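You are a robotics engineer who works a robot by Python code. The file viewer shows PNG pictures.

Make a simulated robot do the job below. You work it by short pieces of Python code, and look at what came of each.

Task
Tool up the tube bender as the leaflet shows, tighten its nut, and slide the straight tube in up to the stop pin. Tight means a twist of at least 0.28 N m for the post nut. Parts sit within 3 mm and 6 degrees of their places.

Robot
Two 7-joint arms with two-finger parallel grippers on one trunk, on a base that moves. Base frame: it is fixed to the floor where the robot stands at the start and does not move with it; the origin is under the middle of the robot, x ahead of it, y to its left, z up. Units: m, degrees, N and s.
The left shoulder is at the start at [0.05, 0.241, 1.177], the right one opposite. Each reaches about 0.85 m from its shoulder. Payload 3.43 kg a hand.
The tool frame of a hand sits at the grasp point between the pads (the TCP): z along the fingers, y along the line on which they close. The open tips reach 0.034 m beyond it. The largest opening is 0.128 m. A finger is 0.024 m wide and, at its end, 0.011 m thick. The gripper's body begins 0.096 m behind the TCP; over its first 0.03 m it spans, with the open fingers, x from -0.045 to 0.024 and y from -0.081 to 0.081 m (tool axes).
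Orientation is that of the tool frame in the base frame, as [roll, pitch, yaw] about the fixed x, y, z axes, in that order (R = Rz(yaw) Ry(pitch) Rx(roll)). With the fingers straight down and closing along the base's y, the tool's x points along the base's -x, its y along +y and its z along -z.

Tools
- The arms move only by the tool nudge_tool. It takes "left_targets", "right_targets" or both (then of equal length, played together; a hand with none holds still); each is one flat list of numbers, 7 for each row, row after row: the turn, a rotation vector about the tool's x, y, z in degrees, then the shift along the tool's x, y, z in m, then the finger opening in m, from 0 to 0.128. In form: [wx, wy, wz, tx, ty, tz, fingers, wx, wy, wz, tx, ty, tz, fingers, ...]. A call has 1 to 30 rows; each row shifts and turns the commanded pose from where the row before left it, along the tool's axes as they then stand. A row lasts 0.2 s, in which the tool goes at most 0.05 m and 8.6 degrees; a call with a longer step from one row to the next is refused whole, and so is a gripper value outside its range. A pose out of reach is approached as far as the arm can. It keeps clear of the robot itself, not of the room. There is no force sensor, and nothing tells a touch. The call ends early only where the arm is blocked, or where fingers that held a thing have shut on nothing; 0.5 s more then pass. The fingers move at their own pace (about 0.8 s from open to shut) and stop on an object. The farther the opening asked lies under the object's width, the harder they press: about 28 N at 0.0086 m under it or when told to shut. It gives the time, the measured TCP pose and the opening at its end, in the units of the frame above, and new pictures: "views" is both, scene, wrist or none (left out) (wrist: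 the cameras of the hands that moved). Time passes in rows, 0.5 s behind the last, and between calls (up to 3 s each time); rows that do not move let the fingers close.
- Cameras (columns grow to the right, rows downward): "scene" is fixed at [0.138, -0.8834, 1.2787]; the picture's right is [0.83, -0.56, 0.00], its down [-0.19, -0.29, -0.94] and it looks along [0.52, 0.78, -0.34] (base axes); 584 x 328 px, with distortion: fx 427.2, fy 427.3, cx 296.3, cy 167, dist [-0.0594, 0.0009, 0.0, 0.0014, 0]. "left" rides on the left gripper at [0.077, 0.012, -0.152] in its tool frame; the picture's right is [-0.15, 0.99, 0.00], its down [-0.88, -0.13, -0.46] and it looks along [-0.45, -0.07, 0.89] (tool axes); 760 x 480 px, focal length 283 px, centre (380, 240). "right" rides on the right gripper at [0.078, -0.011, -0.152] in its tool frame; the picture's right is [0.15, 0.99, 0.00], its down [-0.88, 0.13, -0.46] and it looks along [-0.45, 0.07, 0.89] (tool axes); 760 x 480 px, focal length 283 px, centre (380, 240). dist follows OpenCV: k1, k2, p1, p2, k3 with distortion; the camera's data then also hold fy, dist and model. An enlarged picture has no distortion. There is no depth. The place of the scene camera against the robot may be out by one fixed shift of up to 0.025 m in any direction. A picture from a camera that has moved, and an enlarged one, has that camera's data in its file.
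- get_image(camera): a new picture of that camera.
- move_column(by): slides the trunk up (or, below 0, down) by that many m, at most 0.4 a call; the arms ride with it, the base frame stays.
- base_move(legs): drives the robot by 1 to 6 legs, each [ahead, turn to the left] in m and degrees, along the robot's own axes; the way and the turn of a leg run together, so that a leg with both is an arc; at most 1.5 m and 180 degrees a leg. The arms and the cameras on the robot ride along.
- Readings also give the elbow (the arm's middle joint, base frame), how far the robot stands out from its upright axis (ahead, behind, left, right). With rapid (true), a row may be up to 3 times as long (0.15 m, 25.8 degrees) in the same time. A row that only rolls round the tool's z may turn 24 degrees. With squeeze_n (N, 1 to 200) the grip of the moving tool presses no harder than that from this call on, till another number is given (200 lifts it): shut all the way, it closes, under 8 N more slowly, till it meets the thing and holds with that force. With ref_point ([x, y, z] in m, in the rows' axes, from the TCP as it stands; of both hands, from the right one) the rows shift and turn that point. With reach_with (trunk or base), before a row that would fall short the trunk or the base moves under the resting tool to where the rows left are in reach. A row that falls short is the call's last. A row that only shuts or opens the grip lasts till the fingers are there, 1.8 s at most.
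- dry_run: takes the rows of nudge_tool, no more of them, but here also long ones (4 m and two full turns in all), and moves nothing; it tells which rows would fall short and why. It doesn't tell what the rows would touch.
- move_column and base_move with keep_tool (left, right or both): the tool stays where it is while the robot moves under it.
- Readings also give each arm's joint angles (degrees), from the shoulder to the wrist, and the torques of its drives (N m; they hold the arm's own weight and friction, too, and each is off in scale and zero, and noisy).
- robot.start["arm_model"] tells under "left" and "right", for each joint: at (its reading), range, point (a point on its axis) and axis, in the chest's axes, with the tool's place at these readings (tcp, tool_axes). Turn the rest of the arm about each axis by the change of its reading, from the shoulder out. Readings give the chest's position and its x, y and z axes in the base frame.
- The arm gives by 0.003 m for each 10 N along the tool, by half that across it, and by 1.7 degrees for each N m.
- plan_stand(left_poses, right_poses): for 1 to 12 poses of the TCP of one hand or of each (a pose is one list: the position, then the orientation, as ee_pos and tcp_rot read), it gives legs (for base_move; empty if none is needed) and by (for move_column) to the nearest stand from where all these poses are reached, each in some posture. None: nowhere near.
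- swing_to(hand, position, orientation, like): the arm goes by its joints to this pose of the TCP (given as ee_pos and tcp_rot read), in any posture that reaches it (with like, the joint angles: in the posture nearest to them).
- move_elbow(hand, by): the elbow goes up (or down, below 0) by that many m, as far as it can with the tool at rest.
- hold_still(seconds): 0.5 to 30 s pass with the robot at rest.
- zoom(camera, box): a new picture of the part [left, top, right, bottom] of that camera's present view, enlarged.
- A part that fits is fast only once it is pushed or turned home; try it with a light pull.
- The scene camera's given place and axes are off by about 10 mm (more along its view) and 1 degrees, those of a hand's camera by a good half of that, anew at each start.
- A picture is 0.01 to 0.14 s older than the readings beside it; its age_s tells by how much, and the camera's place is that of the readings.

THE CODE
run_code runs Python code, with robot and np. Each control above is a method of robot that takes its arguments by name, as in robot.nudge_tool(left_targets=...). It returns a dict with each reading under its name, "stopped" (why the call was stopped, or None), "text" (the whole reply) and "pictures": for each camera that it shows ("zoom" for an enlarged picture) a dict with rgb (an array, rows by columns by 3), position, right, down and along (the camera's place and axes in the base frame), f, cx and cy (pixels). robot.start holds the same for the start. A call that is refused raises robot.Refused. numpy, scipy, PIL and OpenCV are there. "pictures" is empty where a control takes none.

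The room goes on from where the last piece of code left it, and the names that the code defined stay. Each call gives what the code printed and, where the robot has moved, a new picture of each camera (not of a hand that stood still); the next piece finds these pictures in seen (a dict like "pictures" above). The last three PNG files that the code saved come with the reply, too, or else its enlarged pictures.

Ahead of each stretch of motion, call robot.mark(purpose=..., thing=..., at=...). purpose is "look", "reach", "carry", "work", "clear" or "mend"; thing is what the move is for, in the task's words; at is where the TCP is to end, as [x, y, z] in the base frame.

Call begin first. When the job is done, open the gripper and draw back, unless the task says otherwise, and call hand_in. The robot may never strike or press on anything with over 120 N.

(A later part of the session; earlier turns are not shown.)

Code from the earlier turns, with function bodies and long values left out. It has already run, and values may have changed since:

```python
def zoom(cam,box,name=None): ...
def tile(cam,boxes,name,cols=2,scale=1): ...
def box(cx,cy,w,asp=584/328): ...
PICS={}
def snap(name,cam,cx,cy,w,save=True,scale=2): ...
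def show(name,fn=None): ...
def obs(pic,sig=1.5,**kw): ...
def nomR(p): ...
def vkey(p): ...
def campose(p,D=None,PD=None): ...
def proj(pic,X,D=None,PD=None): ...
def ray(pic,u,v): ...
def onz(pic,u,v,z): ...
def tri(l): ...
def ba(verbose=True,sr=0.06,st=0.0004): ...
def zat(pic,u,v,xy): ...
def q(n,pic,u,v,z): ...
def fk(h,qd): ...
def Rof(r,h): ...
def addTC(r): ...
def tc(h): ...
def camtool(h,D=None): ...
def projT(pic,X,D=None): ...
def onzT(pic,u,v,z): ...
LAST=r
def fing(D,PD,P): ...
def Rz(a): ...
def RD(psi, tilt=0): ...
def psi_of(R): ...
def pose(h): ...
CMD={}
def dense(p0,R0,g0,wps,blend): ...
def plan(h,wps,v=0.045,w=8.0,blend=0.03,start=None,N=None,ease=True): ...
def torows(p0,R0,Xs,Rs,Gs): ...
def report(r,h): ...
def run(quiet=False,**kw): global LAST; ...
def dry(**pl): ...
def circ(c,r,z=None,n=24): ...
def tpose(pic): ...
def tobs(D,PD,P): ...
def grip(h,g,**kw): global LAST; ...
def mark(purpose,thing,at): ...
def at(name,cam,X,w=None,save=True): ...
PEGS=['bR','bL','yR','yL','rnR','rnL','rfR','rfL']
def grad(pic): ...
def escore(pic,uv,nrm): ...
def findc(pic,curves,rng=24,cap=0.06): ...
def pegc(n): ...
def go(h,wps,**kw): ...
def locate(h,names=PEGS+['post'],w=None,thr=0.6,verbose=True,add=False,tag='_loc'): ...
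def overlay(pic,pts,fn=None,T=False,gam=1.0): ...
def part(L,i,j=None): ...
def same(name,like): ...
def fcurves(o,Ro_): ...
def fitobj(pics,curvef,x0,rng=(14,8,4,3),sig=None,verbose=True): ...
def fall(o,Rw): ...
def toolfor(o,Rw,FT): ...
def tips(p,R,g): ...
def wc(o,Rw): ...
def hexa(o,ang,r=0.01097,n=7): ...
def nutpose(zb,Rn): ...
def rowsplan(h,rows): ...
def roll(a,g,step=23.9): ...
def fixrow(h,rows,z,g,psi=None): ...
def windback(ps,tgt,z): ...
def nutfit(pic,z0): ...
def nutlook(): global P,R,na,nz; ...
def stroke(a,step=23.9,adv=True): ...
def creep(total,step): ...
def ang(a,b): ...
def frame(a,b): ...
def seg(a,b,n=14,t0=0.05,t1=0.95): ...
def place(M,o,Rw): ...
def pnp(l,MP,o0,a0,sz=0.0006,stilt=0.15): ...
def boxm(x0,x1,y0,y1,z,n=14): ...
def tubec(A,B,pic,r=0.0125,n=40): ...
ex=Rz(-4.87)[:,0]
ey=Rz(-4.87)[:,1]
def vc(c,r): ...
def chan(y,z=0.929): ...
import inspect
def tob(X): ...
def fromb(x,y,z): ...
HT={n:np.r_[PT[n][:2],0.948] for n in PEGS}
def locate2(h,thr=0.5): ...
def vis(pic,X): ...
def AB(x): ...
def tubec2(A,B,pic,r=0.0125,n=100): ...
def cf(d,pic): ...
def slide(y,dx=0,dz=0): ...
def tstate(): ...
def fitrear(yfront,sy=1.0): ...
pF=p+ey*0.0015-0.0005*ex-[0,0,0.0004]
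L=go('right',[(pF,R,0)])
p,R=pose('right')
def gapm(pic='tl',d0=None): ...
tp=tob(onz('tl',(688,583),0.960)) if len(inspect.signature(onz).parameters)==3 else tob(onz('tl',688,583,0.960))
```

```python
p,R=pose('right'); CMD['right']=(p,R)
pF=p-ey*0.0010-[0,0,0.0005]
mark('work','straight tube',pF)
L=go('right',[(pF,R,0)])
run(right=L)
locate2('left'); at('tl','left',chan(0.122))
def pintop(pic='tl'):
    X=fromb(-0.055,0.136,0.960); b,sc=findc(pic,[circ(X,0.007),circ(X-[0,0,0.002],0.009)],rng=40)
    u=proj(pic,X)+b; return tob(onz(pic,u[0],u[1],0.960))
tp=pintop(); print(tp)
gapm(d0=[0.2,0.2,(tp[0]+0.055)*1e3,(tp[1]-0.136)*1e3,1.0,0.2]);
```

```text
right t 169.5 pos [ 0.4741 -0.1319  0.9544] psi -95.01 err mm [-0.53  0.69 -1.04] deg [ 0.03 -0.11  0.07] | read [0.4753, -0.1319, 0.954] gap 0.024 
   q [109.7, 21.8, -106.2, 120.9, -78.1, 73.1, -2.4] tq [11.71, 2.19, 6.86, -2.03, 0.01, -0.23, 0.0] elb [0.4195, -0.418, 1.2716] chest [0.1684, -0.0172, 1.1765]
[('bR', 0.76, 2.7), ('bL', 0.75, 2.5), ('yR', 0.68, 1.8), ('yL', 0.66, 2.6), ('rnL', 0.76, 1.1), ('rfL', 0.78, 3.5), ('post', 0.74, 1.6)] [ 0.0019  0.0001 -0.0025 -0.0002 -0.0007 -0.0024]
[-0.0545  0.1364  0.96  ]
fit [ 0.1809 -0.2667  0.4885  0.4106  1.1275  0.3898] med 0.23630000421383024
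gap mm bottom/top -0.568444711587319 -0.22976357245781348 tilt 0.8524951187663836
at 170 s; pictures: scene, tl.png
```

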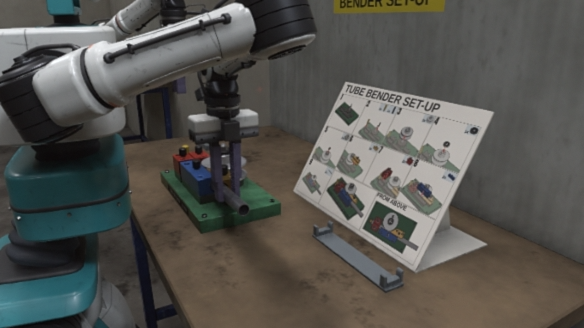

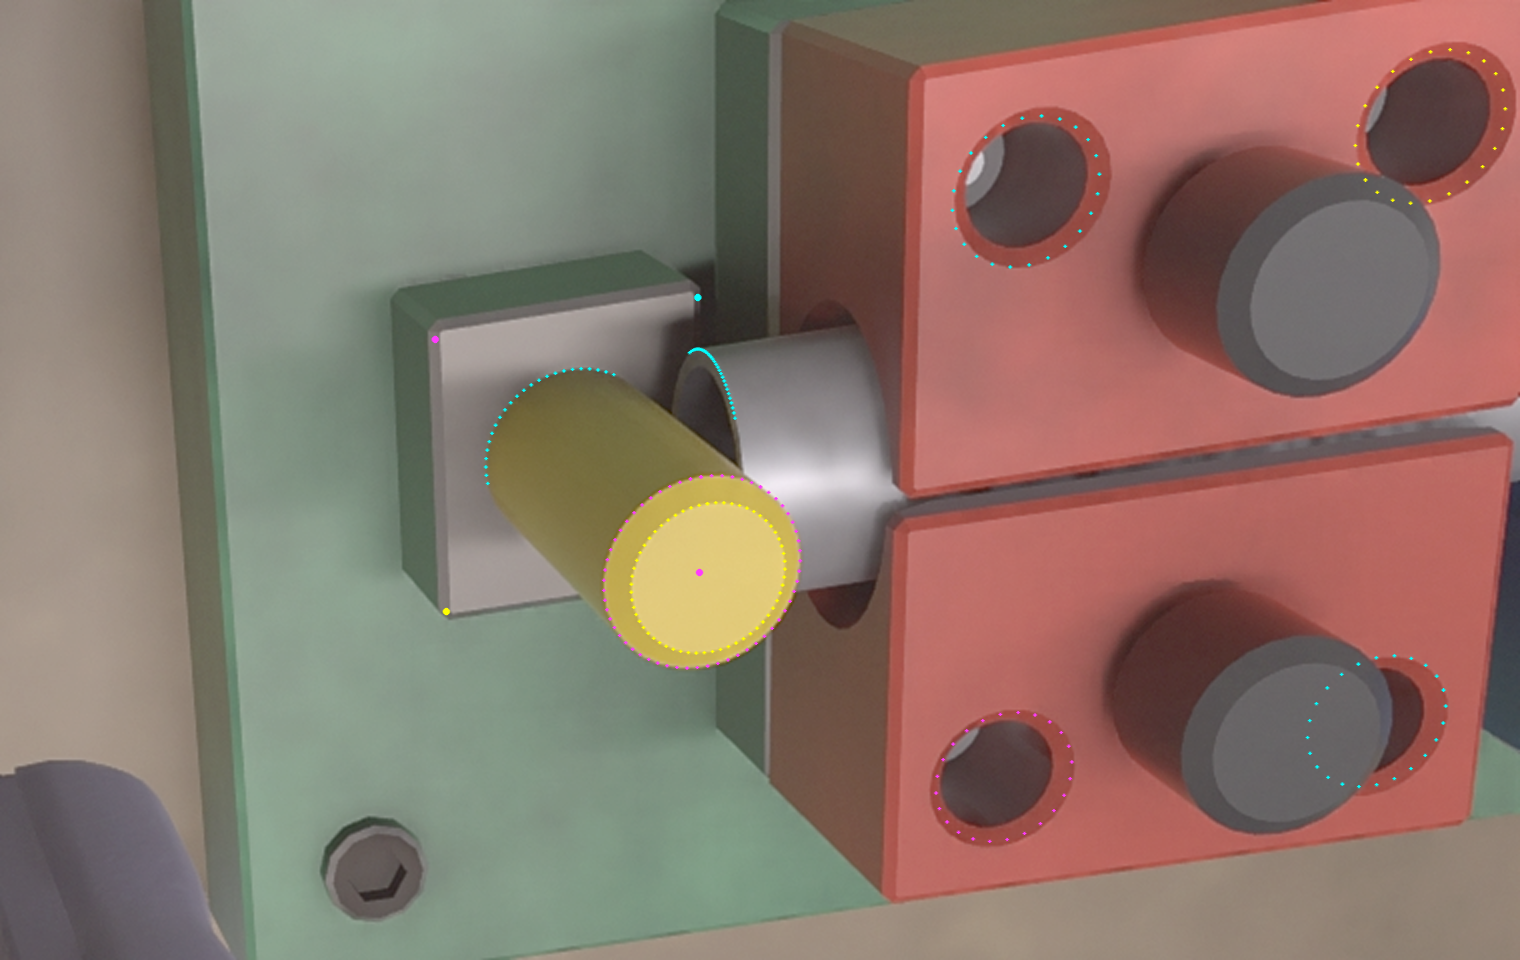

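```python
p,R=pose('right')
pC=p+[0,0,0.13]-0.06*ey
mark('clear','straight tube',pC)
grip('right',0.05)
CMD['right']=pose('right')
L=go('right',[(p+[0,0,0.04]-0.005*ey,R,0.05),(pC,R,0.05)],v=0.04)
dry(right=L)
run(right=L)
locate2('left'); at('tl','left',chan(0.122))
tp=pintop(); print(tp)
gapm(d0=[0.2,0.0,(tp[0]+0.055)*1e3,(tp[1]-0.136)*1e3,1.0,0.2])
at('fs','scene',fromb(-0.04,-0.04,0.935),w=140); at('fl','left',fromb(-0.03,0.0,0.94),w=345)
overlay('fs',[circ(HT[n],0.007) for n in PEGS],gam=0.7);
```

```text
right t 170.4 pos [ 0.4742 -0.1318  0.9545] psi -95.01 err mm [-0.47  0.72 -0.95] deg [ 0.05 -0.13  0.08] | read [0.4754, -0.132, 0.9541] gap 0.0504 
   q [109.7, 21.9, -106.2, 120.9, -78.1, 73.1, -2.4] tq [10.35, 1.59, 5.93, -1.89, -0.03, 0.02, 0.01] elb [0.4195, -0.418, 1.2716] chest [0.1683, -0.0172, 1.1766]
every row is in reach [6]
right t 172.0 pos [ 0.4677 -0.1922  1.0834] psi -94.99 err mm [-1.33 -0.57 -1.03] deg [0.17 0.05 0.02] | read [0.4686, -0.1934, 1.0834] gap 0.0504 
   q [121.8, 35.6, -95.4, 119.5, -60.8, 88.7, -14.7] tq [9.84, -0.16, 5.17, -3.95, 0.04, 0.11, 0.03] elb [0.352, -0.4733, 1.3156] chest [0.1683, -0.0173, 1.1763]
[('bR', 0.78, 2.2), ('bL', 0.75, 2.1), ('yR', 0.74, 3.9), ('yL', 0.72, 0.5), ('rnR', 0.51, 1.6), ('rnL', 0.76, 1.0), ('rfR', 0.79, 3.8), ('rfL', 0.77, 2.4), ('post', 0.72, 3.6)] [ 0.0014 -0.0001 -0.0005 -0.0003  0.0001 -0.0024]
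[-0.0544  0.1366  0.96  ]
fit [0.2129 0.069  0.5791 0.6479 0.1884 0.7559] med 0.23107352278763113
gap mm bottom/top -0.6116376932762002 -0.32222571755942586 tilt 0.7849344245959916
at 172 s; pictures: scene, right, tl.png, fl.png, fs.png
```

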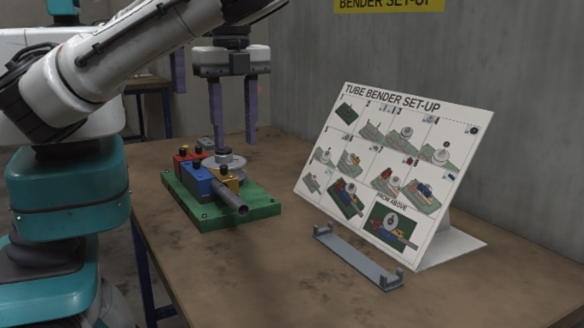

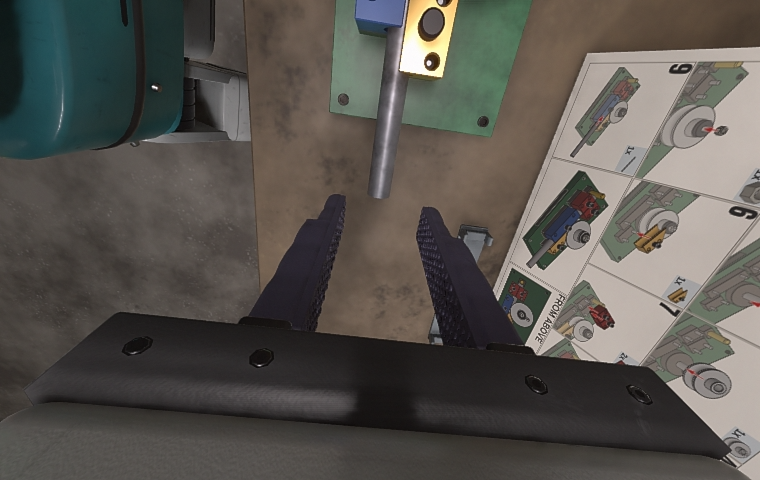

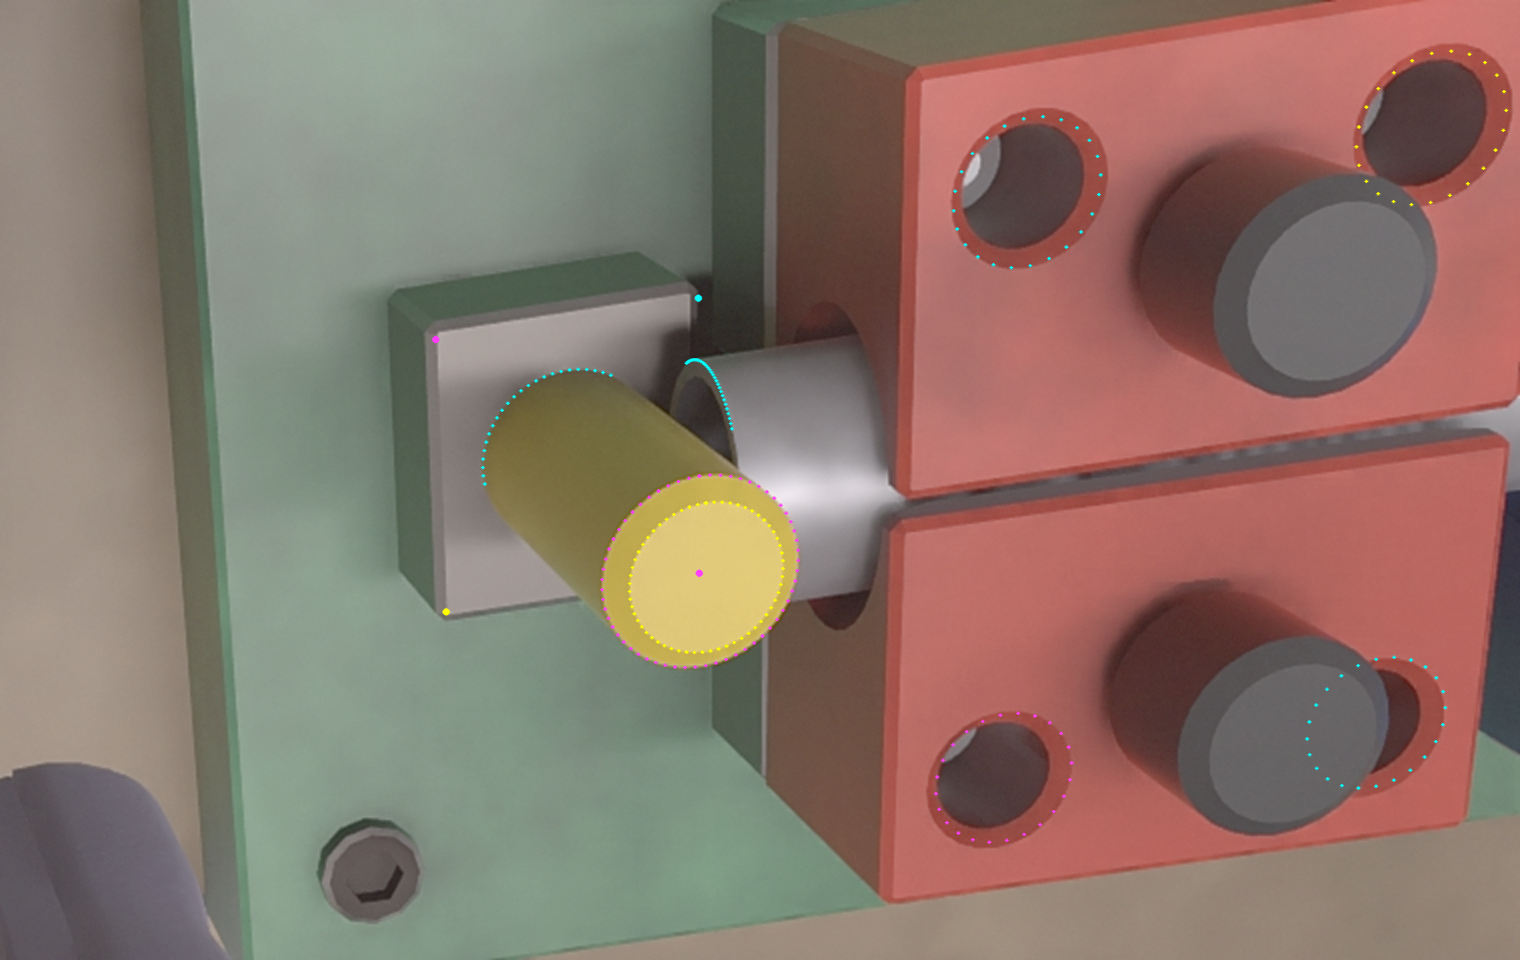

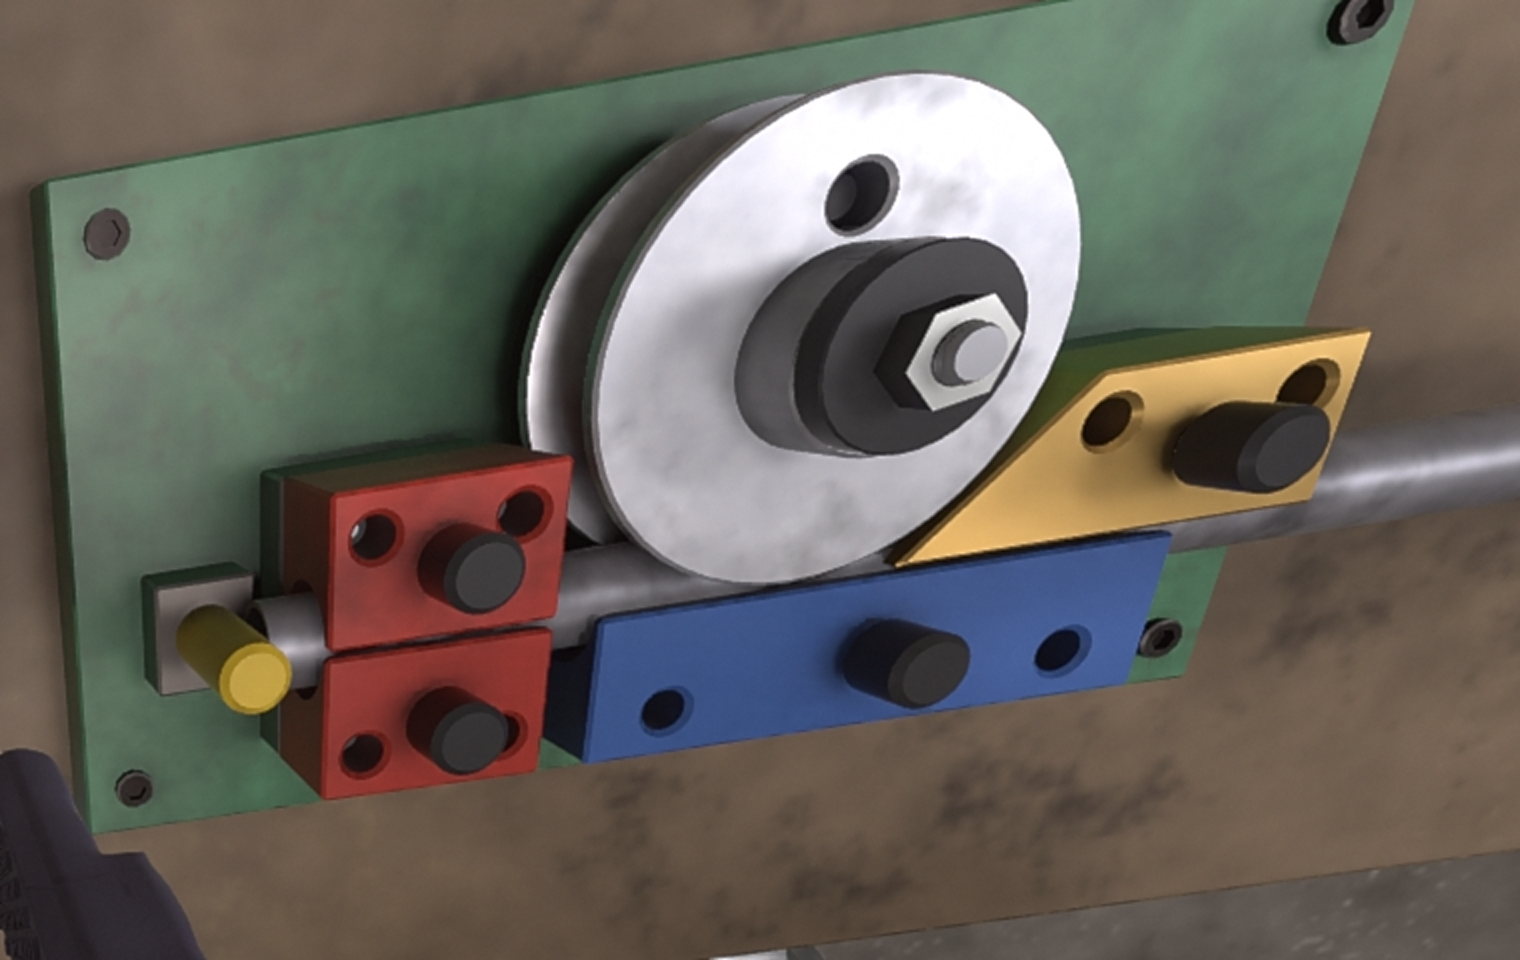

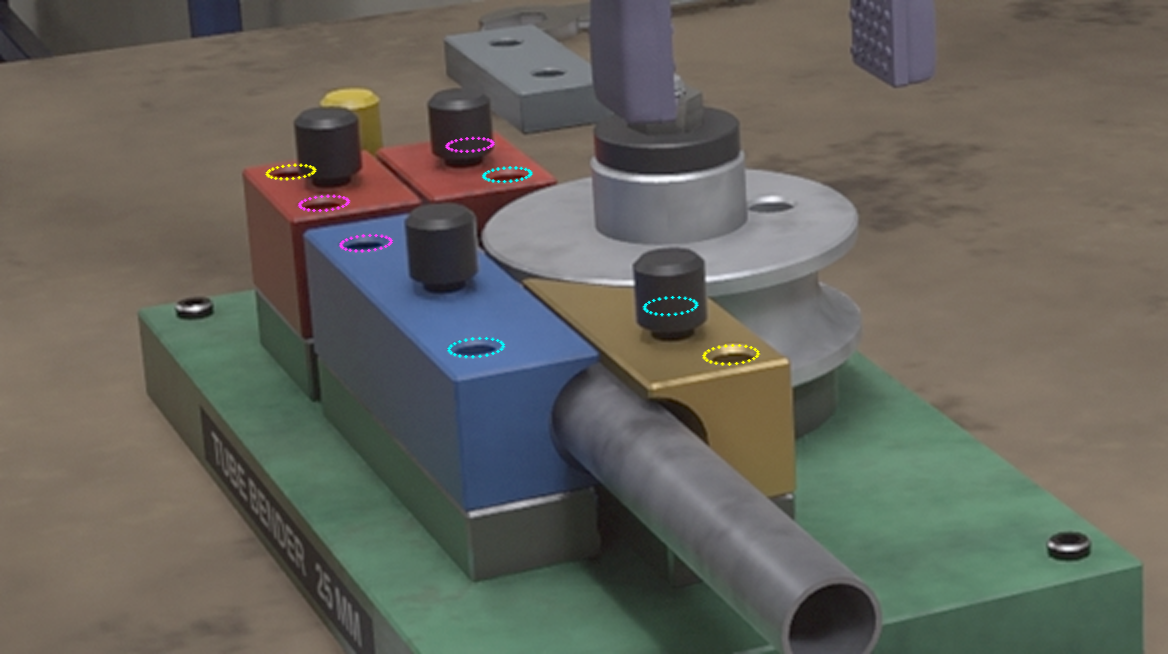

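```python
snap('lf1','scene',405,135,180); snap('lf2','scene',370,212,170); snap('lf3','right',645,190,230)
```

```text
at 172 s; pictures: lf1.png, lf2.png, lf3.png
```

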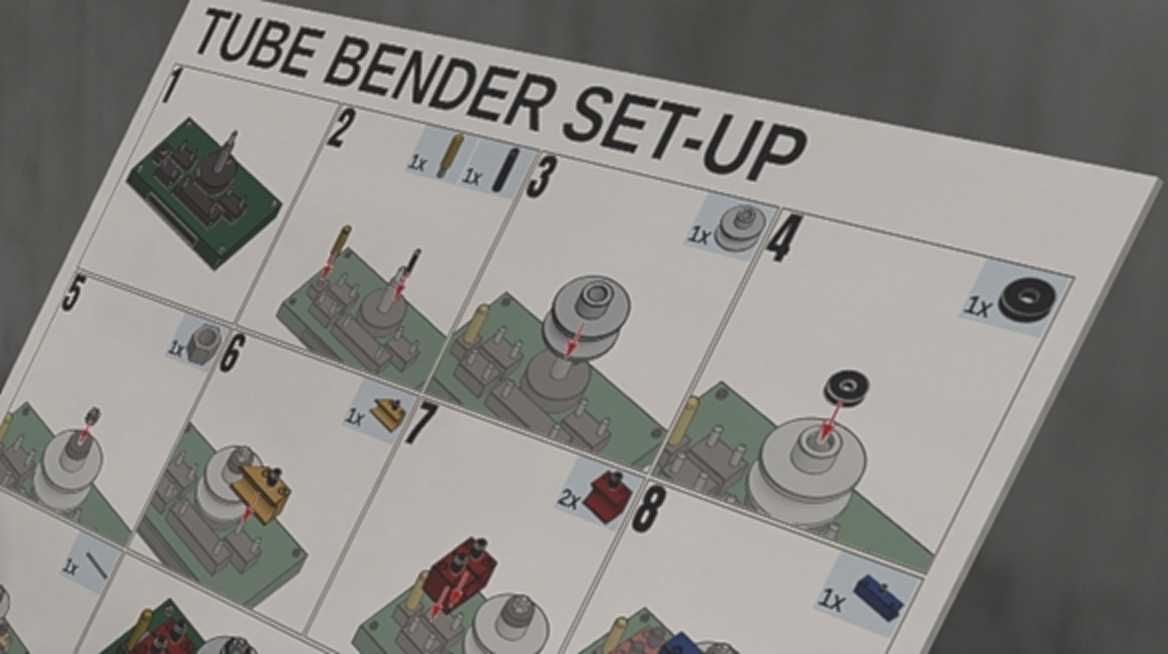

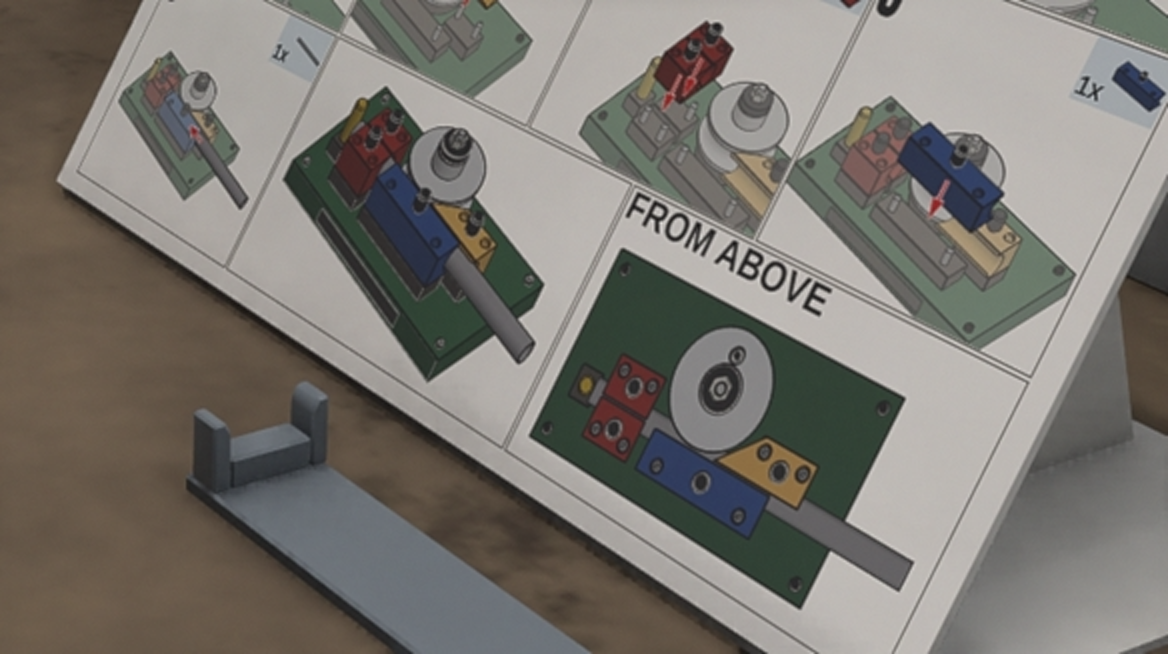

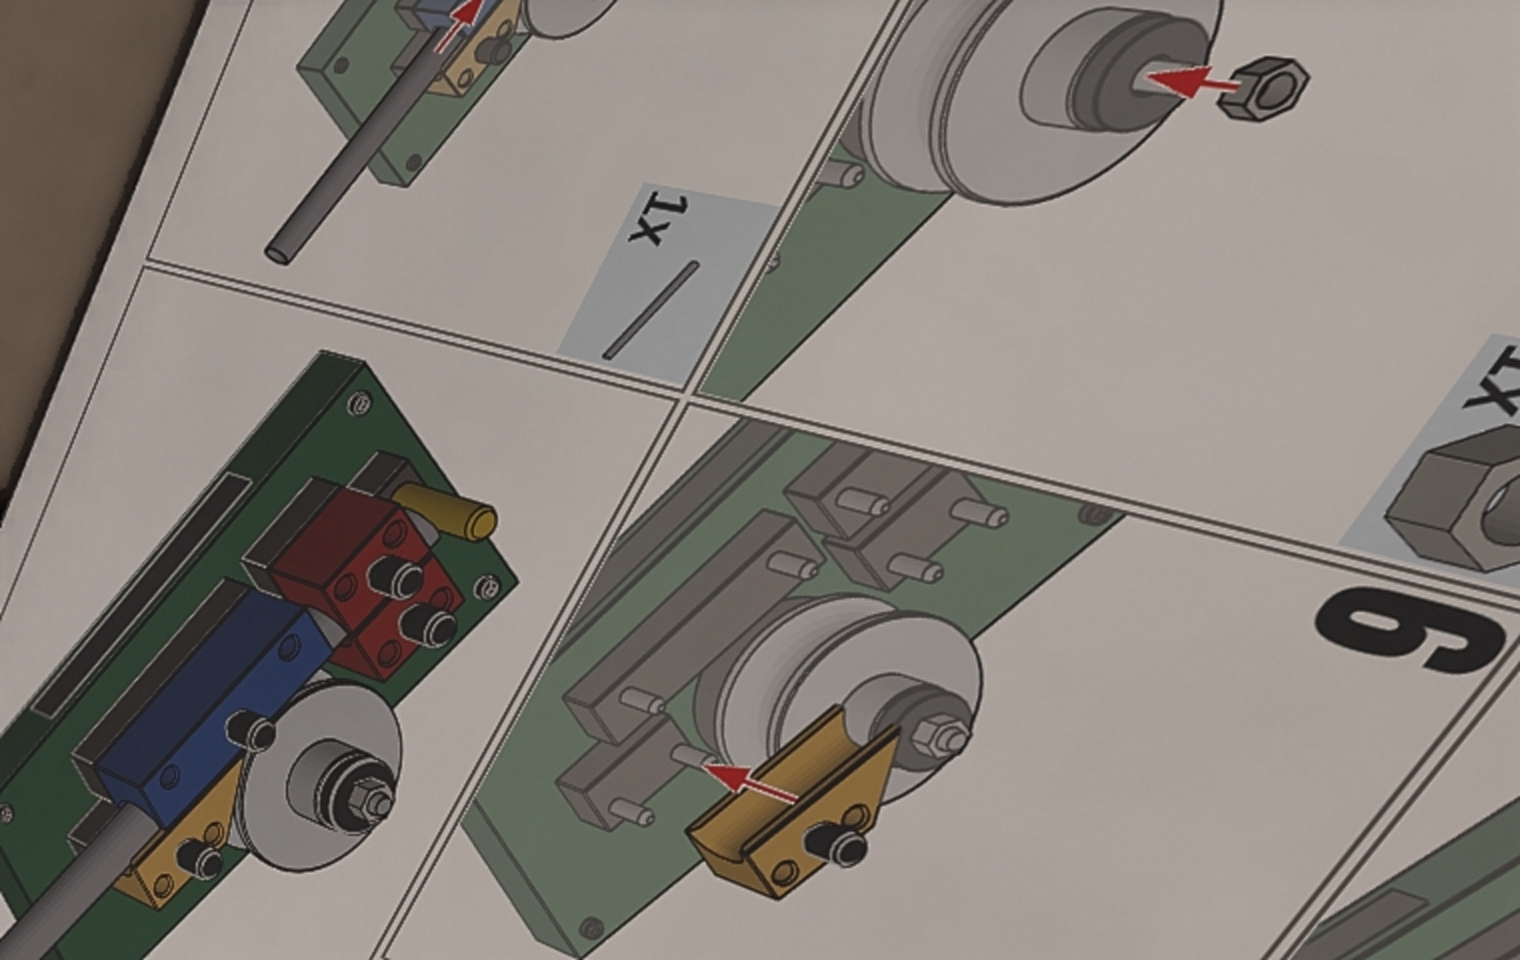

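Request:
hand_in()

```text
Handed in.
```

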